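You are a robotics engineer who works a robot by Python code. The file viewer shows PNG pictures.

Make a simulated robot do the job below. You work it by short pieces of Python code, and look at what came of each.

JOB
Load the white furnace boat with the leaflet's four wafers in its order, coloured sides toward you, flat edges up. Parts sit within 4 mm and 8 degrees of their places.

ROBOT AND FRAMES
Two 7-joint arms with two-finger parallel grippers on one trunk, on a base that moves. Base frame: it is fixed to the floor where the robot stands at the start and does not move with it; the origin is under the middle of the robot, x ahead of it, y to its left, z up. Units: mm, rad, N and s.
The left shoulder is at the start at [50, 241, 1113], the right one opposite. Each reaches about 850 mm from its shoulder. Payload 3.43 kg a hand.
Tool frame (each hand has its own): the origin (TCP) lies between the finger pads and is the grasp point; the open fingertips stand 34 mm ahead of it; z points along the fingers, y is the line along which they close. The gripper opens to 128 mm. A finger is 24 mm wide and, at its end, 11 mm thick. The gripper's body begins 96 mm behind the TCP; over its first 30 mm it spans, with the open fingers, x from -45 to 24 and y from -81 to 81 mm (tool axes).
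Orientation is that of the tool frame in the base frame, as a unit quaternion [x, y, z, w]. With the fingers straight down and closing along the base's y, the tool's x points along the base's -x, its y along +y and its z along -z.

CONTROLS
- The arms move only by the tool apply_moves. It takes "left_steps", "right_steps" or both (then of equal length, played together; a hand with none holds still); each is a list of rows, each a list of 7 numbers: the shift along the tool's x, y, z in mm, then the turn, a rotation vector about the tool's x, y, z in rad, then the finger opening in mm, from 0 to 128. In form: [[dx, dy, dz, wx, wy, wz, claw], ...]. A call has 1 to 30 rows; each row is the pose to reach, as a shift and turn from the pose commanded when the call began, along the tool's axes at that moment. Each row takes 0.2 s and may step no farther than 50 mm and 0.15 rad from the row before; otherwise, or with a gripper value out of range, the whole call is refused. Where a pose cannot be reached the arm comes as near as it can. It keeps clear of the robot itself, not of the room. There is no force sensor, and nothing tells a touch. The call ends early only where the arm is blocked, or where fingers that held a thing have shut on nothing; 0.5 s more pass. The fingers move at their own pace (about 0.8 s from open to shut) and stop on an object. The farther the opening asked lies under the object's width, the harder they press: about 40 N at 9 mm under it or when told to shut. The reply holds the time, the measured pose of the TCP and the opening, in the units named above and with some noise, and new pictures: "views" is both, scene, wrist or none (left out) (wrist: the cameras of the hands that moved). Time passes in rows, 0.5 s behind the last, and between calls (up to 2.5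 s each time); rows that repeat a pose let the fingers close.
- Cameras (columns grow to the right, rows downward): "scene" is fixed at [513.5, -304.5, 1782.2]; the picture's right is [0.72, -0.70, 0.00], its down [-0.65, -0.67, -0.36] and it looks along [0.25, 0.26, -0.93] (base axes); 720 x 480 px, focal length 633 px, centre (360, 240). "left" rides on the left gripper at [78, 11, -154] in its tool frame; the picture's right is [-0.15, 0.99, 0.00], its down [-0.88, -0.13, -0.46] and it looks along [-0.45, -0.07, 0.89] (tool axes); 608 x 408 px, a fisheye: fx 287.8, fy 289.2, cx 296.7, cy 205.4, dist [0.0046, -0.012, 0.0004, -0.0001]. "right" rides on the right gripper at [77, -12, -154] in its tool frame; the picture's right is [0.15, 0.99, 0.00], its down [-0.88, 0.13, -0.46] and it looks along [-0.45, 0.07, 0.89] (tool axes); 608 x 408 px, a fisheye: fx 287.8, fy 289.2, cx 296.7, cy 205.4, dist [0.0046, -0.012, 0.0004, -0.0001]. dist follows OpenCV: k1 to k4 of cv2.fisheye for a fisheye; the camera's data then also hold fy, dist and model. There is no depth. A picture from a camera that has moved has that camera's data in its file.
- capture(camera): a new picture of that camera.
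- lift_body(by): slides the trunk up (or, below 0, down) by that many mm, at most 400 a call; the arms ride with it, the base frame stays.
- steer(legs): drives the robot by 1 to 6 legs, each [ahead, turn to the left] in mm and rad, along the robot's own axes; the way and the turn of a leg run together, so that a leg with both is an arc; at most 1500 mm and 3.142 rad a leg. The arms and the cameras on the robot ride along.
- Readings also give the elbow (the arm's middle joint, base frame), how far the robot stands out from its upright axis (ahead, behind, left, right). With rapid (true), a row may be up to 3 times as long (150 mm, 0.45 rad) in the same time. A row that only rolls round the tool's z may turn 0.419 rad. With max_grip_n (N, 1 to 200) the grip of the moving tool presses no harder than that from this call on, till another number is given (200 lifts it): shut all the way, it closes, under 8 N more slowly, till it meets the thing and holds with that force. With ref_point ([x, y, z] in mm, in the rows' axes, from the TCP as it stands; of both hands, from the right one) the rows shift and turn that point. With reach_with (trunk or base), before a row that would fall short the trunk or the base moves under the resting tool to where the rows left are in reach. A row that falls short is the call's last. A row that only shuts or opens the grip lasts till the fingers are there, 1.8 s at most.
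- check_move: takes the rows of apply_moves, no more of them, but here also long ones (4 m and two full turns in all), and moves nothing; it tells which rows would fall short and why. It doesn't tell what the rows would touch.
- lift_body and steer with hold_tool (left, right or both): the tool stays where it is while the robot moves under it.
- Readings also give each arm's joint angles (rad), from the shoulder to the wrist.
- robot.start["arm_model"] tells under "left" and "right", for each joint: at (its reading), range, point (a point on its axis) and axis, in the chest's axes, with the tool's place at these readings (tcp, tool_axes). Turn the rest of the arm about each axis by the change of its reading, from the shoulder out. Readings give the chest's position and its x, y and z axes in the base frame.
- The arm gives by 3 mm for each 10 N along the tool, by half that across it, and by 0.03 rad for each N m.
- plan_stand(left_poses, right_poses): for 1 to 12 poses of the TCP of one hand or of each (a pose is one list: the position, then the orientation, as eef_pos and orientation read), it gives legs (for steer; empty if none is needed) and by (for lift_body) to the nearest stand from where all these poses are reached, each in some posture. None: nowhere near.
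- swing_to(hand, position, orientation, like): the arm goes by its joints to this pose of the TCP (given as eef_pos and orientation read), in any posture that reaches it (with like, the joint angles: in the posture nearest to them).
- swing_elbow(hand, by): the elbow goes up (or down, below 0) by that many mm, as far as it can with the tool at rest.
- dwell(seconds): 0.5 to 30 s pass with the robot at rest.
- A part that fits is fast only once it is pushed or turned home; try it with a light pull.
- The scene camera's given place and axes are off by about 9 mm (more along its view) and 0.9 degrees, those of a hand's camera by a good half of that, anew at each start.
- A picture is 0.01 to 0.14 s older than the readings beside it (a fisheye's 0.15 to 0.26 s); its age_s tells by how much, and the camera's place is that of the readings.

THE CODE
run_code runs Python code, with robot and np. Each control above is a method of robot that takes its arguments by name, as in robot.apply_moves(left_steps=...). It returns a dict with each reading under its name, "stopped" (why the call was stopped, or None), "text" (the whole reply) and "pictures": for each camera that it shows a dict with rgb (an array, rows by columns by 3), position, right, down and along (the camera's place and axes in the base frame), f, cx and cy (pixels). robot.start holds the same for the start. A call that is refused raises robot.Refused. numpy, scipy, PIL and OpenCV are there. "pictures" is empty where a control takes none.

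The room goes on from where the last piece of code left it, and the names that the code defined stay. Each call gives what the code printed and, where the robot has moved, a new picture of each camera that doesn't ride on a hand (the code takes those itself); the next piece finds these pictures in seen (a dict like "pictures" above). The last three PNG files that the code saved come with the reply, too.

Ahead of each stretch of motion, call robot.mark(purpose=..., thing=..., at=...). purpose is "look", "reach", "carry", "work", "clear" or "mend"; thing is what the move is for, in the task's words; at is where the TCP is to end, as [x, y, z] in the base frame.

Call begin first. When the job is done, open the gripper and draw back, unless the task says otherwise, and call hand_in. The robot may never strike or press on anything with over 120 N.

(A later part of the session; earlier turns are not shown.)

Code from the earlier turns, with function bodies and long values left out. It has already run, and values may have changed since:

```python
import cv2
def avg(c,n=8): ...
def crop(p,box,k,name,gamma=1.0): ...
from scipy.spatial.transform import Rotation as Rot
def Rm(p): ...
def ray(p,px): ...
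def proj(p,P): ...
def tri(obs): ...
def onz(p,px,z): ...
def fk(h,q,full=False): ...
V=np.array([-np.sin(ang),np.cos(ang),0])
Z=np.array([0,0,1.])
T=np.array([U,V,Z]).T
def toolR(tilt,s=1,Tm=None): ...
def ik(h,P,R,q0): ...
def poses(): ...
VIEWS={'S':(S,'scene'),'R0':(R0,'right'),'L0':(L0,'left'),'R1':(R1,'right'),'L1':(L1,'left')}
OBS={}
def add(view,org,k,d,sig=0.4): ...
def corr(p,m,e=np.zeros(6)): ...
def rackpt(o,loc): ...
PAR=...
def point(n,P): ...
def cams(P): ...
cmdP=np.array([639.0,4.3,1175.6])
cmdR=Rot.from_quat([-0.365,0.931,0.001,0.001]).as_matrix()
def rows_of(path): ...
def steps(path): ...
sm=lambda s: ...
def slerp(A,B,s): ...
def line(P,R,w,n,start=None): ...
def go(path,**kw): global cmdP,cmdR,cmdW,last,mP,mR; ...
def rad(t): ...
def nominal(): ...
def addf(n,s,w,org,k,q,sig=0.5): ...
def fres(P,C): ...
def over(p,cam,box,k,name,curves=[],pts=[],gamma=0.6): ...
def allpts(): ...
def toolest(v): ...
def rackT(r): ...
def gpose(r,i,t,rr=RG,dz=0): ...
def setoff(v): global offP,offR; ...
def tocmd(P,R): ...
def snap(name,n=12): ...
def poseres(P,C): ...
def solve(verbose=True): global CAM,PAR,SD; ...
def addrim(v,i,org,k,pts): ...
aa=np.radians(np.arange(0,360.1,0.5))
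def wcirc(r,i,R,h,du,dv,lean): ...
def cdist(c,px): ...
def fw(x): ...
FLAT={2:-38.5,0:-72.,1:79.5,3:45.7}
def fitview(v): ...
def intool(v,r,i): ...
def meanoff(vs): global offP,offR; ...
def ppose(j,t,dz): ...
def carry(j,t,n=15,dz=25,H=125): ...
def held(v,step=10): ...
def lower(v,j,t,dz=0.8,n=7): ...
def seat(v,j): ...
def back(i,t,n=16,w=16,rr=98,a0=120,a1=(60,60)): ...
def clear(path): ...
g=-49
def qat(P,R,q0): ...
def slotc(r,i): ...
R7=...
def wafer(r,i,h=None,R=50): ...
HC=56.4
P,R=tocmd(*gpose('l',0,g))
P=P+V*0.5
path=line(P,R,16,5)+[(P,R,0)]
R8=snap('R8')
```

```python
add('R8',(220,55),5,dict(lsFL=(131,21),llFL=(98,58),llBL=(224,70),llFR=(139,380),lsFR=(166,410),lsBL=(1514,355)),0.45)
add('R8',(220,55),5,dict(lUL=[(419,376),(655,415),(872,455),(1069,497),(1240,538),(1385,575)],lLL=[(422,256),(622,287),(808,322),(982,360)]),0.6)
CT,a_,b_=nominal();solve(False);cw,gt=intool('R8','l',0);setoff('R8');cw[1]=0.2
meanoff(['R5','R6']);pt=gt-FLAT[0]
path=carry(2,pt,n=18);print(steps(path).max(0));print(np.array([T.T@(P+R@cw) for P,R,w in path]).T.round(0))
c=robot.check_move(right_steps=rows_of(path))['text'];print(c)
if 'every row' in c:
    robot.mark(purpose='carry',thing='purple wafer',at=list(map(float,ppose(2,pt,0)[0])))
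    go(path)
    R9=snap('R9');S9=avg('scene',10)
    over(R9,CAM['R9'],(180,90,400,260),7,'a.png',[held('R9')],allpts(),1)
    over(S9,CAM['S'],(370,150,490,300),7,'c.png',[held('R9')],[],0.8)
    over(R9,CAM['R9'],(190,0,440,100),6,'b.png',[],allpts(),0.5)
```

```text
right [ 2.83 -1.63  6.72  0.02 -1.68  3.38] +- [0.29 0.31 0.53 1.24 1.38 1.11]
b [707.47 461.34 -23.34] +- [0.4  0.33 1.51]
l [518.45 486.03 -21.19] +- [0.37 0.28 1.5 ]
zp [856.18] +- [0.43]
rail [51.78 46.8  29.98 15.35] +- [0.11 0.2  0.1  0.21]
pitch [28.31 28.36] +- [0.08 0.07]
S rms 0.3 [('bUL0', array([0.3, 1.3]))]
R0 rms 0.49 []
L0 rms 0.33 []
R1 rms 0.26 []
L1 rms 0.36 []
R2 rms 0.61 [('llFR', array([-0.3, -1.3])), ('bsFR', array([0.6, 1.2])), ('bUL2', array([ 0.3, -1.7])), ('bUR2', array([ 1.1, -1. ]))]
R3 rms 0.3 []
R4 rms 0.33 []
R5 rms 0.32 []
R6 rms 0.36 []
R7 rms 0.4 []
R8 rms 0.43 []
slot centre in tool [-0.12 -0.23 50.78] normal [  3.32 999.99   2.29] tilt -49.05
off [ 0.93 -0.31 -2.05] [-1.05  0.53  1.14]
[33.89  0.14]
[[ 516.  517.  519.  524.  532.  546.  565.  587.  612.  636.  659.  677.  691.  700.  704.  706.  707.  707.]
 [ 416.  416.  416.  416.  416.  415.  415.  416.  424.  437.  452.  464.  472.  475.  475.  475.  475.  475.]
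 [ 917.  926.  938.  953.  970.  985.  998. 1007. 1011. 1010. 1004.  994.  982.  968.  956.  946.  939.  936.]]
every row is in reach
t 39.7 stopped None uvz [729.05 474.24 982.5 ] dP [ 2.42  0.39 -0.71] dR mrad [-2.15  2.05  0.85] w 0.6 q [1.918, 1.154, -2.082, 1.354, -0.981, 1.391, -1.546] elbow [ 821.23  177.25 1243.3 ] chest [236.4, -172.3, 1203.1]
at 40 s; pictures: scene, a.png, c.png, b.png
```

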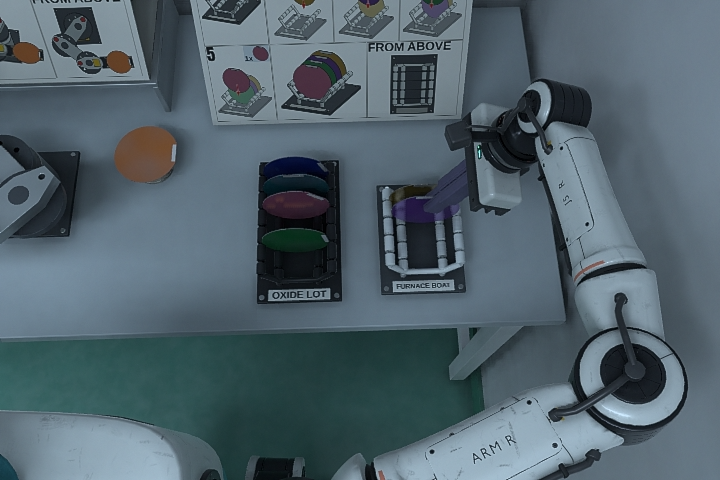

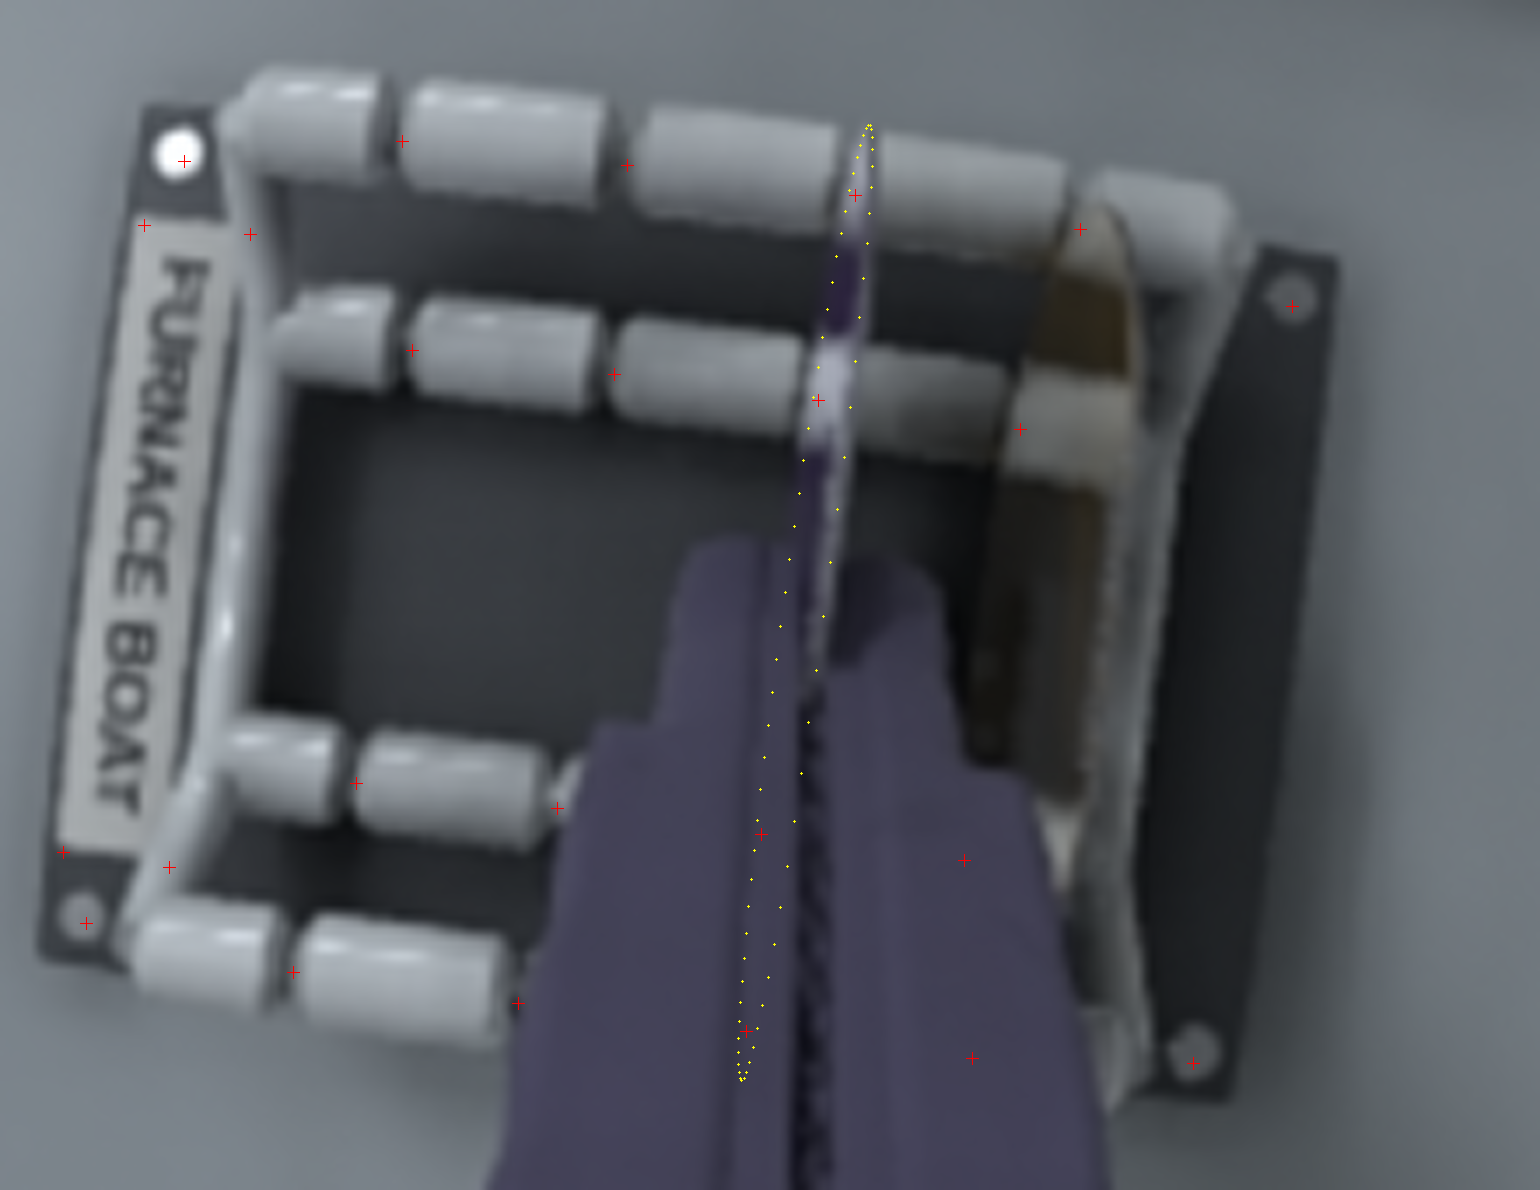

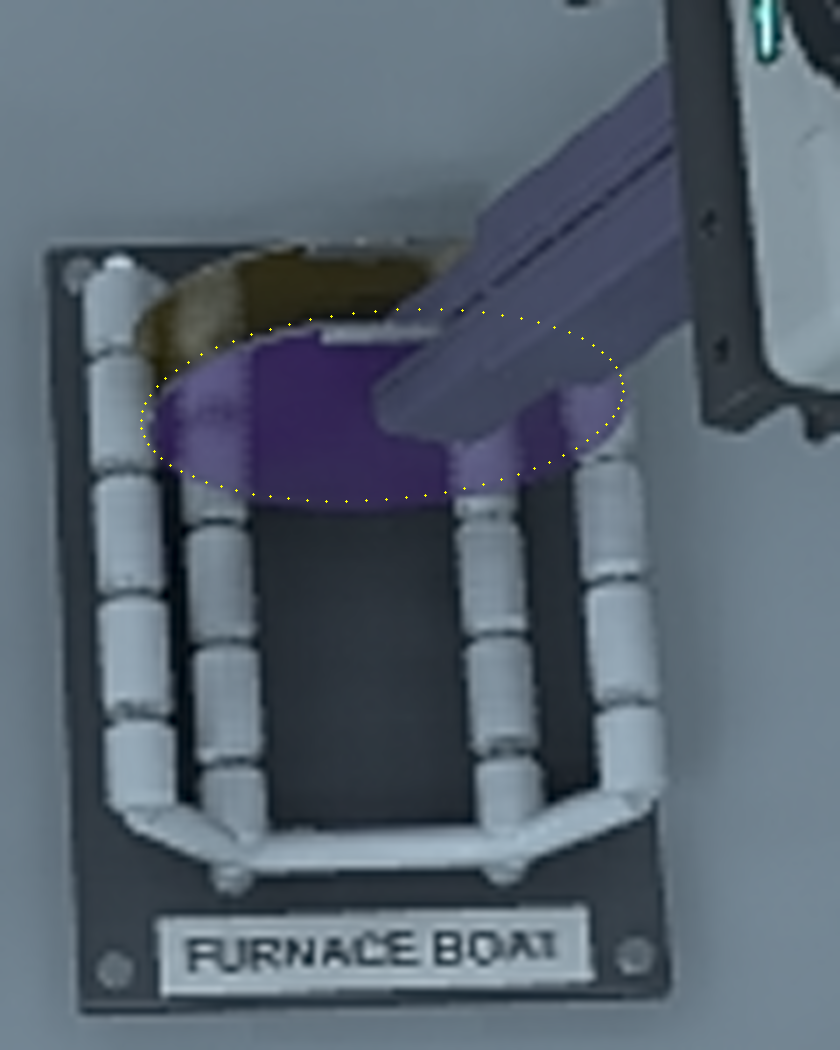

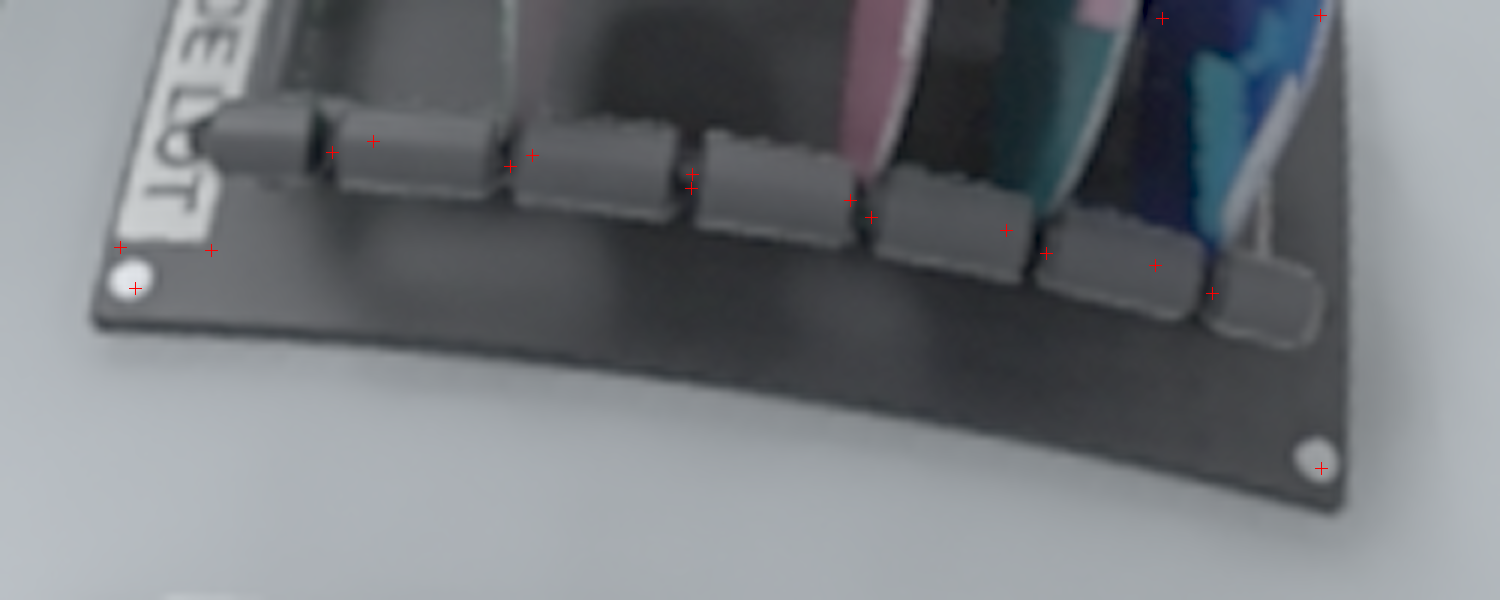

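```python
add('R9',(180,90),7,dict(bsFL=(179,154),bsFR=(82,917),bsBL=(1292,297),bsBR=(1194,1052),blFL=(135,215),blFR=(57,848),bUL=[(393,132),(620,156)],bLL=[(403,343),(607,364)],bLR=[(349,776)],bUR=[(286,962),(512,993)]),0.35)
add('R9',(190,0),6,dict(lsFR=(131,279),lsBR=(1316,460),llFR=(117,238),llBR=(206,242),lUR=[(327,144),(505,158),(686,180),(866,210),(1038,245),(1207,285)]))
CT,a_,b_=nominal();solve(False);cw,gt=intool('R8','l',0);cw[1]=0.15;intool('R9','b',2);seat('R9',2)
print('elbow edge',T.T@onz(CAM['S'],(688,385),1243))
P,R=toolest('R9');d=rackT('b').T@(P+R@cw-slotc('b',2))
if np.abs(d[:2]).max()<4:
    pt=gt-FLAT[0];path=lower('R9',2,pt,dz=0.6)
    robot.mark(purpose='carry',thing='purple wafer',at=list(map(float,path[-1][0])))
    go(path)
    R10=snap('R10');S10=avg('scene',10)
    over(R10,CAM['R10'],(175,85,405,270),6,'a.png',[held('R10')],allpts(),1)
    over(S10,CAM['S'],(370,150,490,300),7,'c.png',[wafer('b',2)],[slotc('b',2)+Z*44.3],0.8)
```

```text
right [ 2.88 -1.63  6.76 -0.68 -1.5   3.48] +- [0.27 0.3  0.52 1.14 1.31 1.06]
b [707.36 461.36 -22.53] +- [0.35 0.3  1.36]
l [518.4  485.99 -21.42] +- [0.34 0.27 1.4 ]
zp [856.48] +- [0.4]
rail [51.76 46.72 29.98 15.34] +- [0.1  0.19 0.09 0.21]
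pitch [28.33 28.32] +- [0.07 0.06]
S rms 0.32 [('bUL0', array([0.4, 1.4]))]
R0 rms 0.5 []
L0 rms 0.33 []
R1 rms 0.26 []
L1 rms 0.38 []
R2 rms 0.62 [('llFR', array([-0.3, -1.3])), ('bsFR', array([0.7, 1.3])), ('bUL2', array([ 0.3, -1.7])), ('bUR2', array([ 1.1, -1. ]))]
R3 rms 0.29 []
R4 rms 0.35 []
R5 rms 0.29 []
R6 rms 0.35 []
R7 rms 0.4 []
R8 rms 0.42 []
R9 rms 0.18 []
slot centre in tool [-0.14 -0.23 50.52] normal [  3.26 999.99   2.44] tilt -49.05
slot centre in tool [-7.98  0.86 72.1 ] normal [   2.77 1000.      1.44] tilt 23.19
wafer centre rel. to seat [ 1.29 -0.72 22.93]
elbow edge [ 872.3   169.23 1243.  ]
off [ 2.07  0.26 -0.91] [-1.79  0.99  0.57]
t 41.2 stopped None uvz [726.64 475.7  962.4 ] dP [1.47 1.02 1.44] dR mrad [ 0.56 -1.31 -4.68] w 0.6 q [1.874, 1.147, -2.086, 1.361, -0.991, 1.342, -1.552] elbow [ 822.93  177.31 1237.4 ] chest [236.5, -172.1, 1202.9]
at 41 s; pictures: scene, a.png, c.png
```

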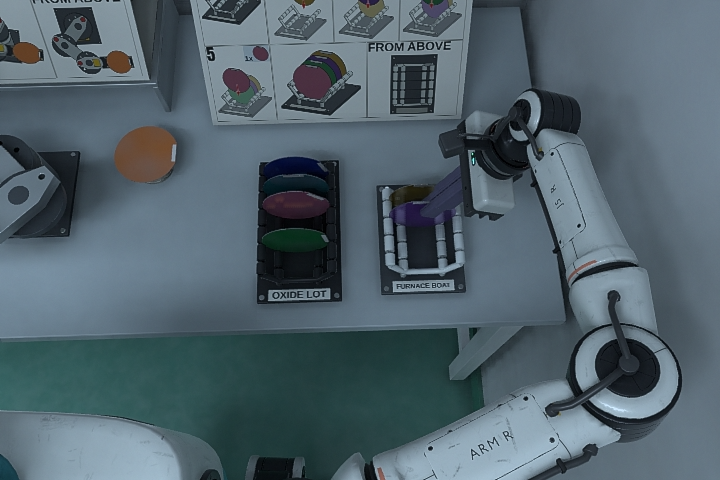

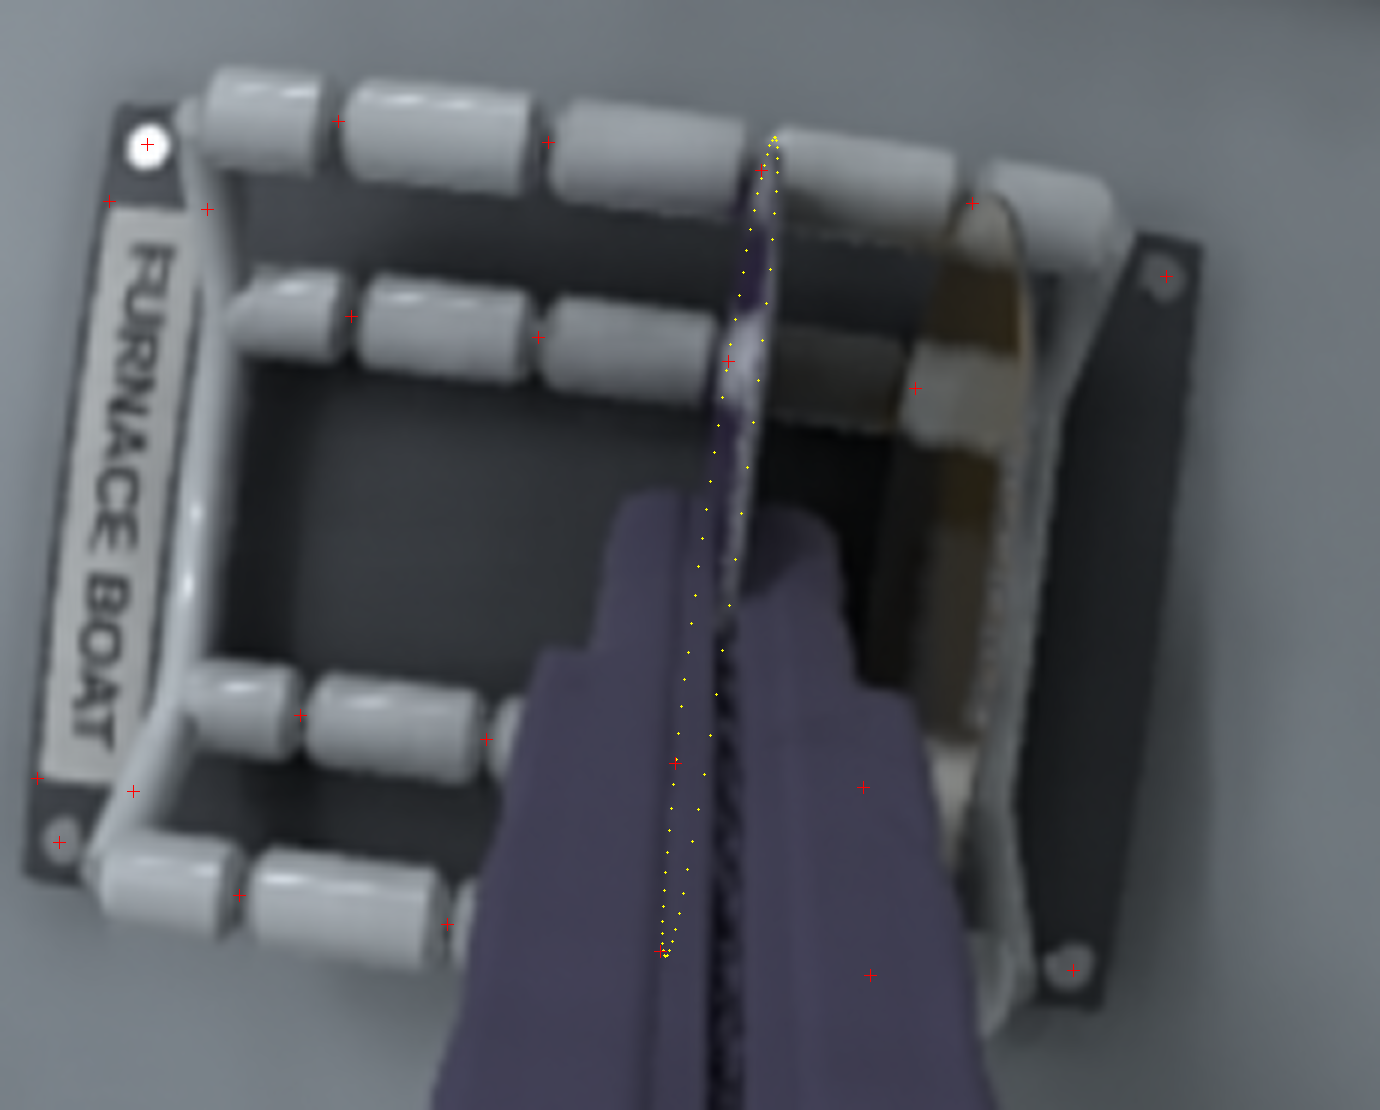

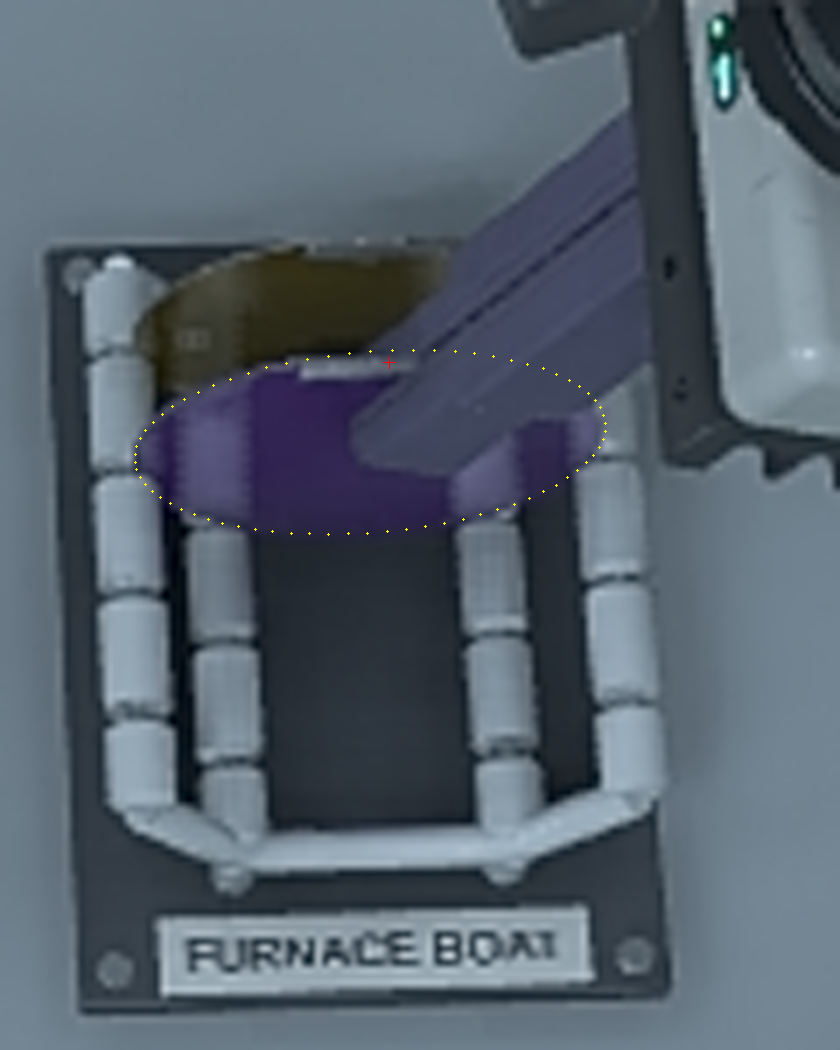

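```python
add('R10',(175,85),6,dict(bsFL=(148,146),bsFR=(63,840),bsBL=(1162,277),bsBR=(1070,967),blFL=(111,207),blFR=(41,776),bUL=[(336,125),(544,146)],bLL=[(352,319),(535,341)],bLR=[(303,716),(488,740)],bUR=[(244,892),(450,921)]),0.35)
CT,a_,b_=nominal();solve(False);cw,gt=intool('R8','l',0);cw[1]=0.15;intool('R10','b',2);seat('R9',2);seat('R10',2);setoff('R10')
over(R10,CAM['R10'],(270,90,370,190),12,'a.png',[wafer('b',2),wafer('b',3)],allpts(),0.8)
crop(R10,(270,90,370,190),12,'b.png',0.8)
crop(S10,(380,175,470,240),12,'c.png',0.7)
```

```text
right [ 2.96 -1.54  6.47 -0.48 -1.38  3.7 ] +- [0.27 0.29 0.54 1.1  1.27 1.04]
b [707.41 461.46 -22.26] +- [0.31 0.28 1.28]
l [518.33 486.12 -21.39] +- [0.34 0.26 1.36]
zp [856.28] +- [0.39]
rail [51.75 46.75 29.98 15.33] +- [0.1  0.18 0.09 0.21]
pitch [28.34 28.35] +- [0.07 0.06]
S rms 0.32 [('bUL0', array([0.4, 1.4]))]
R0 rms 0.51 []
L0 rms 0.33 []
R1 rms 0.27 []
L1 rms 0.38 []
R2 rms 0.62 [('llFR', array([-0.3, -1.3])), ('bsFR', array([0.7, 1.2])), ('bUL2', array([ 0.3, -1.8])), ('bUR2', array([ 1.1, -1.1]))]
R3 rms 0.29 []
R4 rms 0.35 []
R5 rms 0.29 []
R6 rms 0.34 []
R7 rms 0.4 []
R8 rms 0.43 []
R9 rms 0.19 []
R10 rms 0.25 []
slot centre in tool [ 0.   -0.23 50.51] normal [  3.37 999.99   2.53] tilt -49.05
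slot centre in tool [-2.81  0.15 53.77] normal [  3.78 999.99   1.85] tilt 22.83
wafer centre rel. to seat [ 1.25 -0.7  22.93]
wafer centre rel. to seat [-1.33  0.    4.1 ]
off [0.81 0.3  2.37] [-1.6  -1.06 -3.36]
at 41 s; pictures: a.png, b.png, c.png
```

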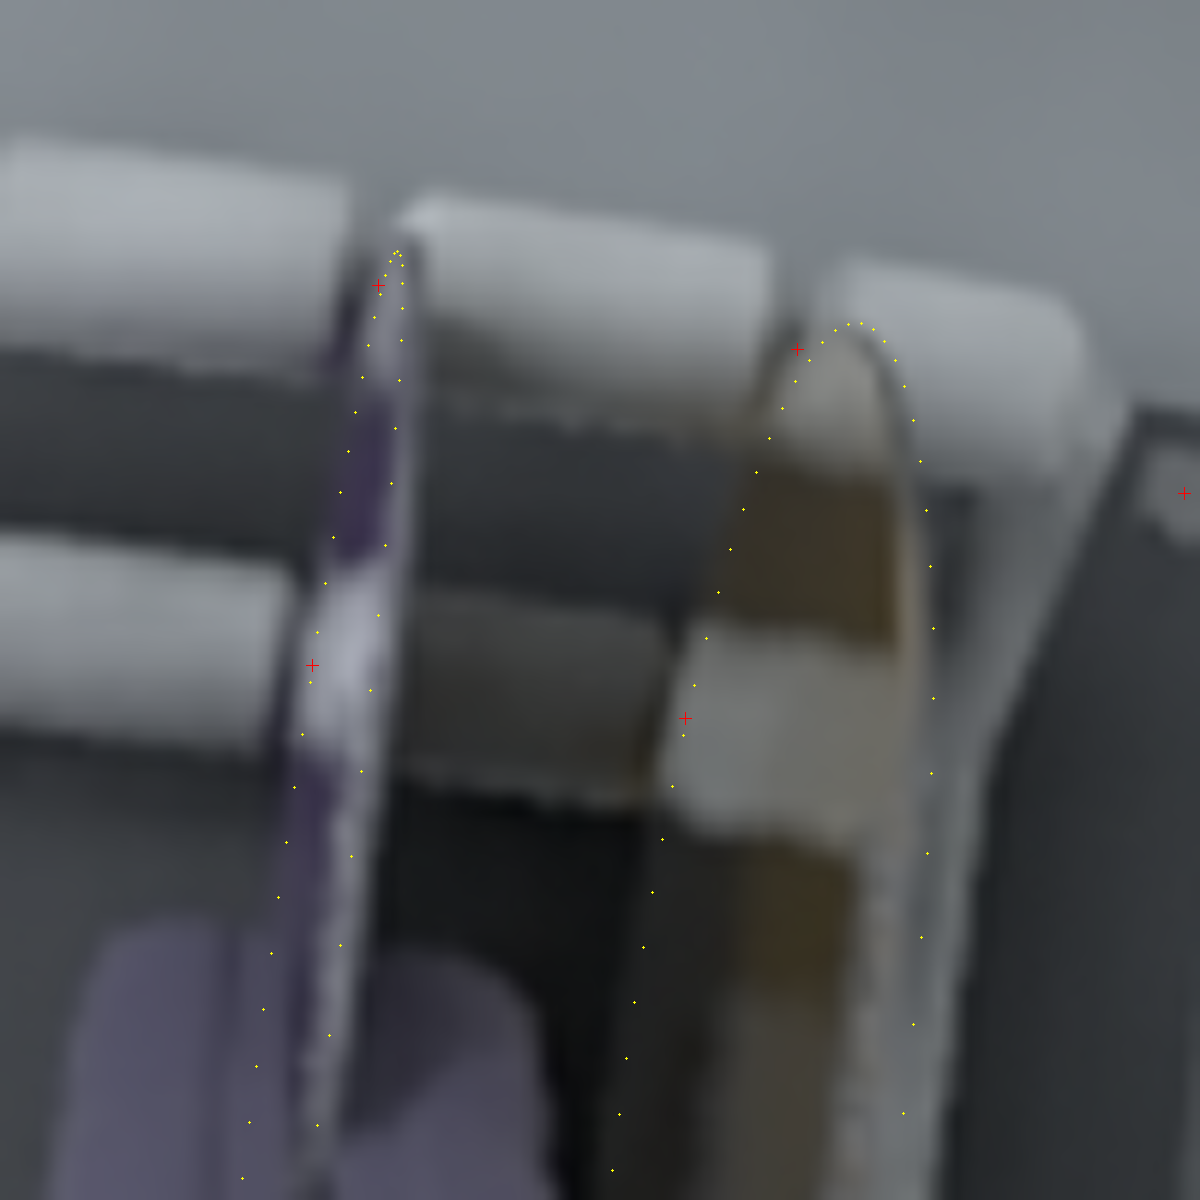

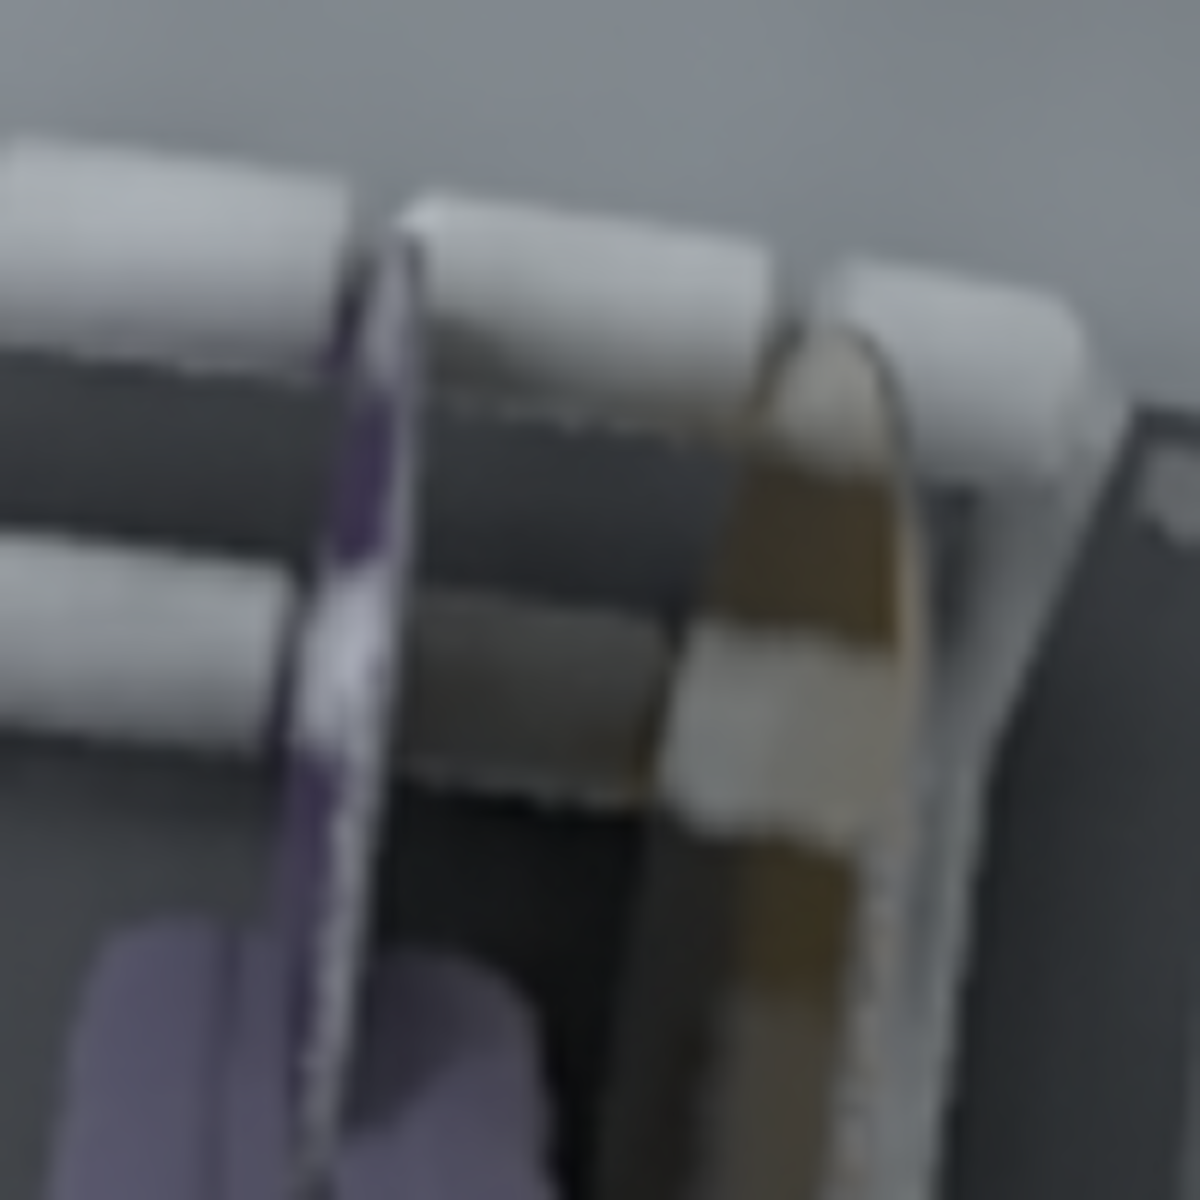

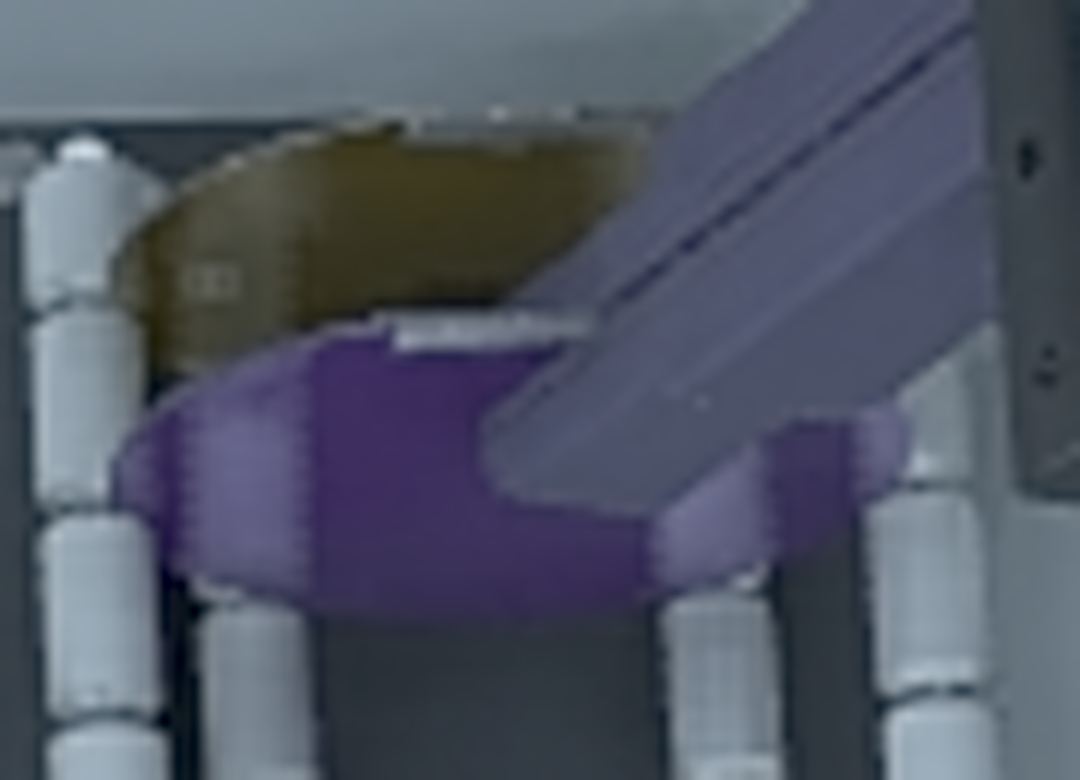

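```python
def nudge(d,dt,n=2):
    c0=cmdP+cmdR@cw;out=[]
    for k in range(1,n+1):
        s=sm(k/n);R=Rot.from_rotvec(rackT('b')[:,1]*np.radians(dt)*s).as_matrix()@cmdR;out.append((c0+rackT('b')@np.array(d)*s-R@cw,R,0))
    return out
path=nudge([0.9,0,-3.0],2.5,3)
robot.mark(purpose='carry',thing='purple wafer',at=list(map(float,path[-1][0])))
go(path)
R11=snap('R11');S11=avg('scene',10)
def track(v0,v1,hw=7):
    g0=cv2.cvtColor(VIEWS[v0][0]['rgbf'].astype(np.float32),cv2.COLOR_RGB2GRAY);g1=cv2.cvtColor(VIEWS[v1][0]['rgbf'].astype(np.float32),cv2.COLOR_RGB2GRAY)
    for (vv,n),o in list(OBS.items()):
        if vv!=v0: continue
        pr=proj(CAM[v1],point(n,PAR))[0]
        up=lambda g_,c,h:cv2.warpAffine(g_,np.array([[.125,0,c[0]-h],[0,.125,c[1]-h]]),(16*h+1,16*h+1),flags=cv2.INTER_CUBIC|cv2.WARP_INVERSE_MAP)
        m=cv2.matchTemplate(up(g1,pr,hw+5),up(g0,o[0],hw),cv2.TM_CCOEFF_NORMED);_,mx,_,loc=cv2.minMaxLoc(m)
        if mx>0.8: OBS[(v1,n)]=(pr+np.array(loc)/8-5,o[1])
track('R10','R11');CT,a_,b_=nominal();solve(False);intool('R11','b',2);seat('R10',2);seat('R11',2);setoff('R11')
over(R11,CAM['R11'],(270,90,370,190),12,'a.png',[wafer('b',2),wafer('b',3)],allpts(),0.8)
crop(S11,(380,175,470,240),12,'c.png',0.7)
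```

```text
t 42.0 stopped None uvz [729.17 475.15 960.  ] dP [1.08 0.54 2.94] dR mrad [ 1.63 -1.05  0.42] w 0.6 q [1.845, 1.15, -2.072, 1.321, -0.946, 1.349, -1.606] elbow [ 822.1   177.63 1232.8 ] chest [234.4, -172.0, 1204.6]
right [ 2.89 -1.65  6.35 -0.8  -1.19  3.78] +- [0.26 0.28 0.54 1.06 1.24 1.03]
b [707.37 461.56 -21.49] +- [0.29 0.26 1.23]
l [518.28 486.17 -21.14] +- [0.33 0.26 1.33]
zp [856.35] +- [0.37]
rail [51.74 46.73 29.99 15.32] +- [0.09 0.18 0.08 0.21]
pitch [28.35 28.36] +- [0.07 0.06]
S rms 0.33 [('bUL0', array([0.4, 1.4]))]
R0 rms 0.51 []
L0 rms 0.33 []
R1 rms 0.27 []
L1 rms 0.39 []
R2 rms 0.63 [('llFR', array([-0.3, -1.3])), ('bsFR', array([0.7, 1.2])), ('bUL2', array([ 0.3, -1.8])), ('bUR2', array([ 1.2, -1.1]))]
R3 rms 0.29 []
R4 rms 0.35 []
R5 rms 0.29 []
R6 rms 0.34 []
R7 rms 0.4 []
R8 rms 0.43 []
R9 rms 0.19 []
R10 rms 0.24 []
R11 rms 0.26 []
slot centre in tool [-0.49  0.25 51.64] normal [  1.92 999.99   3.55] tilt 25.23
wafer centre rel. to seat [-1.31 -0.02  4.01]
wafer centre rel. to seat [ 0.03 -0.1   1.23]
off [1.14 0.23 2.61] [ 0.56 -2.88 -1.57]
at 42 s; pictures: scene, a.png, c.png
```

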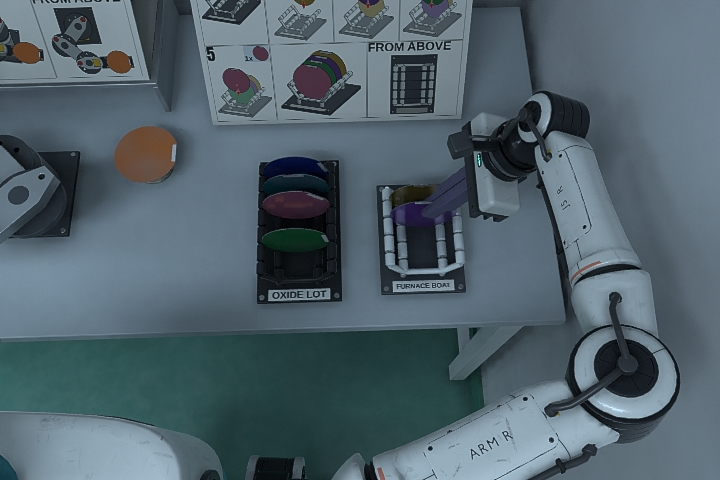

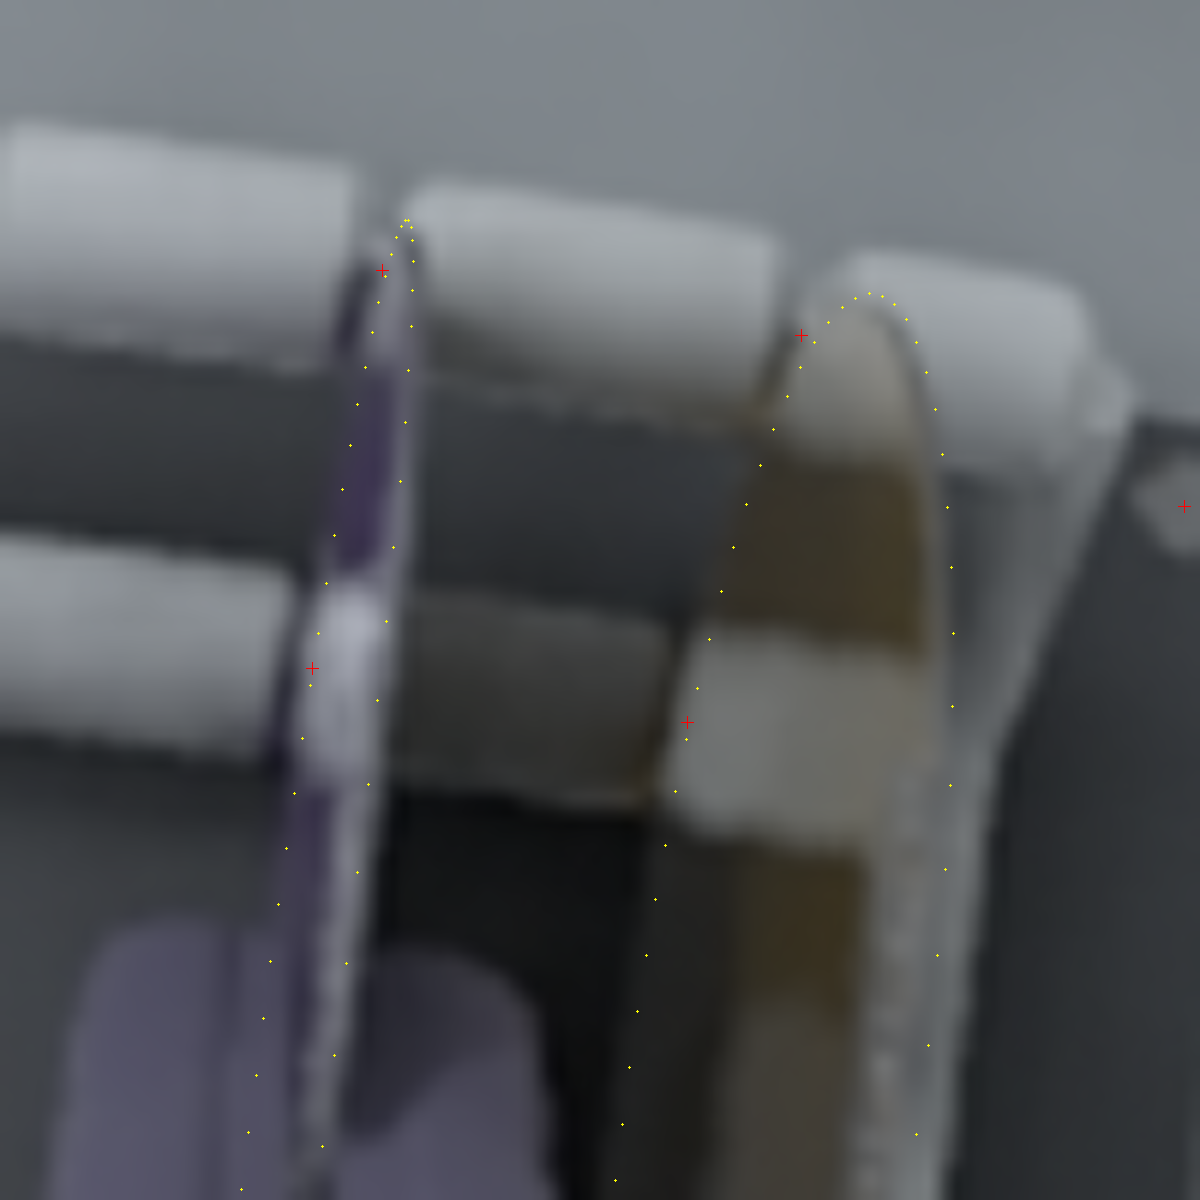

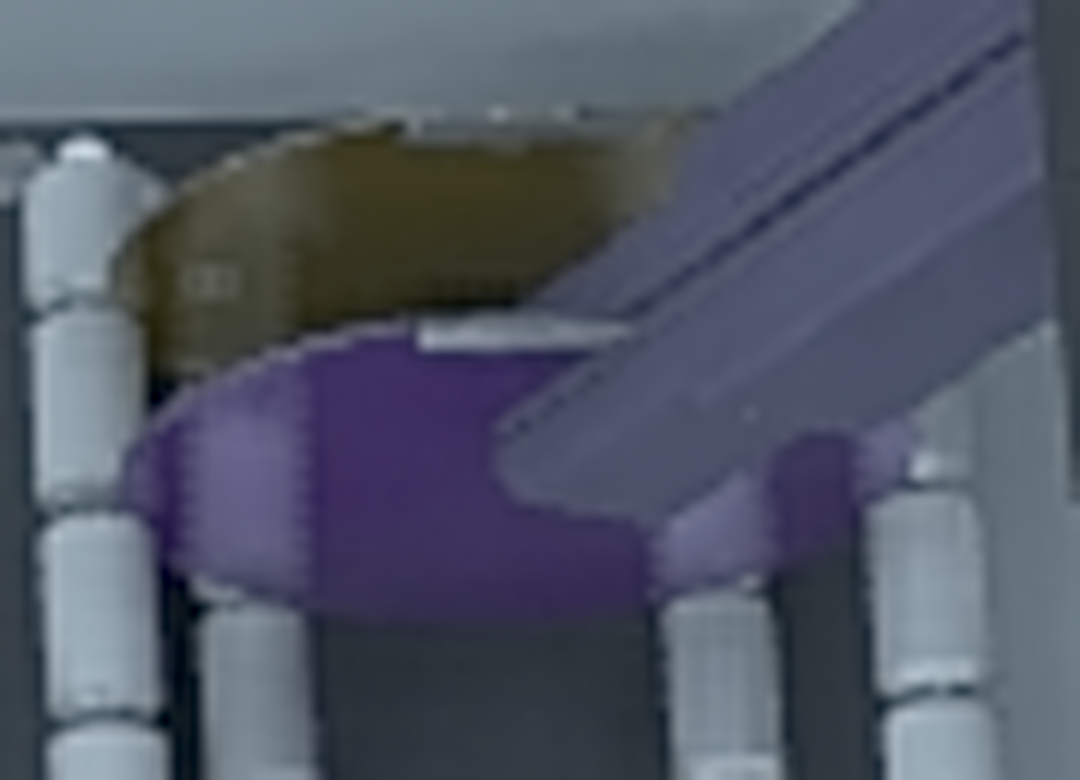

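```python
def clear(path):
    o=[]
    fing=[(x,z) for x in(-13,0,13) for z in(34,15,0,-20,-40,-70)];body=[(x,z) for x in(-50,30) for z in(-96,-120,-150)]+[(x,z) for x in(-60,) for z in(-180,-230)]+[(100,-135),(105,-170),(60,-125)]
    for P,R,w in path:
        row=[]
        for L in (fing,body):
            pts=np.array([T.T@(P+R@np.array([x,0,z])) for x,z in L])
            row+=[np.hypot(pts[:,0]-PAR[r][0],pts[:,2]-PAR['zp'][0]-HC).min()-50 for r in 'bl']
        o.append(row+list(T.T@P))
    print(np.array(o).T.round(0))
meanoff(['R2','R3','R4','R7','R8']);print(T.T@offP)
g=40
path=back(1,g,n=12,a0=115,a1=(45,25));print(steps(path).max(0));clear(path)
clear([(*gpose('l',1,g),0),(*gpose('b',1,g-79.5),0),(*gpose('b',1,g-79.5,98),0)])
print(robot.check_move(right_steps=rows_of(path))['text'])
qat(*gpose('l',1,g),last['right_joint angles']);qat(*gpose('b',1,g-79.5,dz=25),last['right_joint angles']);qat(*gpose('b',1,-30,dz=90),last['right_joint angles'])
```

```text
[ 0.98  0.02 -0.58]
[31.01  0.03]
[[ -30.  -15.    1.   18.   33.   47.   61.   75.   84.   86.   84.   83.]
 [ 136.  140.  144.  141.  131.  112.   89.   65.   44.   27.   17.   14.]
 [ 104.  118.  134.  143.  145.  138.  126.  111.   96.   83.   74.   70.]
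 [ 220.  231.  242.  249.  247.  236.  217.  196.  175.  159.  149.  146.]
 [ 729.  731.  729.  720.  701.  674.  644.  618.  598.  587.  581.  580.]
 [ 475.  475.  475.  474.  471.  463.  454.  447.  443.  442.  442.  442.]
 [ 963.  977.  997. 1016. 1031. 1037. 1034. 1025. 1012. 1000.  992.  988.]]
[[ 82. -31.  14.]
 [-31.  83.  83.]
 [ 49. 102. 147.]
 [102.  32.  72.]
 [552. 673. 645.]
 [443. 448. 449.]
 [953. 954. 988.]]
every row is in reach
[ 1.32  1.19 -1.48  1.75 -1.03  1.16 -1.25] 0.0 0.76 elbow [ 823.73  166.86 1173.17]
[ 1.93  0.7  -2.18  1.87 -1.76  1.74 -0.53] 0.0 0.27 elbow [ 738.87  280.43 1282.08]
[ 2.1   0.84 -2.09  1.87 -1.61  1.77 -0.72] 0.0 0.24 elbow [ 767.37  237.22 1307.74]
at 42 s; pictures: scene
```

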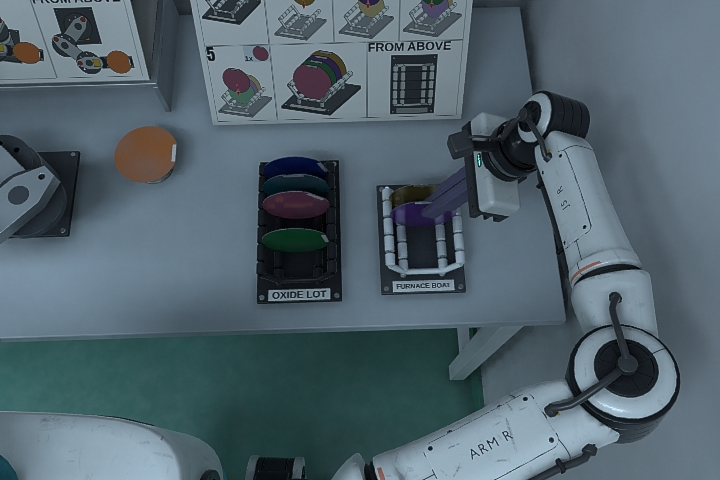

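```python
robot.mark(purpose='clear',thing='purple wafer',at=list(map(float,cmdP)))
go([(cmdP,cmdR,16)])
if last['right_width']>12:
    path=back(1,g,n=12,a0=115,a1=(45,25))
    robot.mark(purpose='reach',thing='green wafer',at=list(map(float,gpose('l',1,g)[0])))
    go(path)
    R12=snap('R12');S12=avg('scene',12)
    over(R12,CAM['R12'],(200,60,460,260),6,'a.png',[wafer('l',1)],allpts(),0.55)
    over(S12,CAM['S'],(370,160,490,300),8,'c.png',[wafer('b',2)],[slotc('b',2)+Z*44.3],0.8)
```

```text
t 42.9 stopped None uvz [727.8  474.72 957.8 ] dP [-0.28  0.11  0.74] dR mrad [0.95 0.78 0.59] w 15.7 q [1.84, 1.152, -2.072, 1.321, -0.946, 1.344, -1.609] elbow [ 823.88  176.42 1231.6 ] chest [236.7, -172.9, 1203.9]
t 45.6 stopped None uvz [580.78 440.32 988.2 ] dP [ 1.   -1.96 -0.2 ] dR mrad [2.06 0.67 1.66] w 15.7 q [1.838, 1.218, -2.007, 1.731, -0.813, 1.147, -1.368] elbow [ 828.74  160.83 1227.6 ] chest [237.5, -173.3, 1201.8]
at 46 s; pictures: scene, a.png, c.png
```

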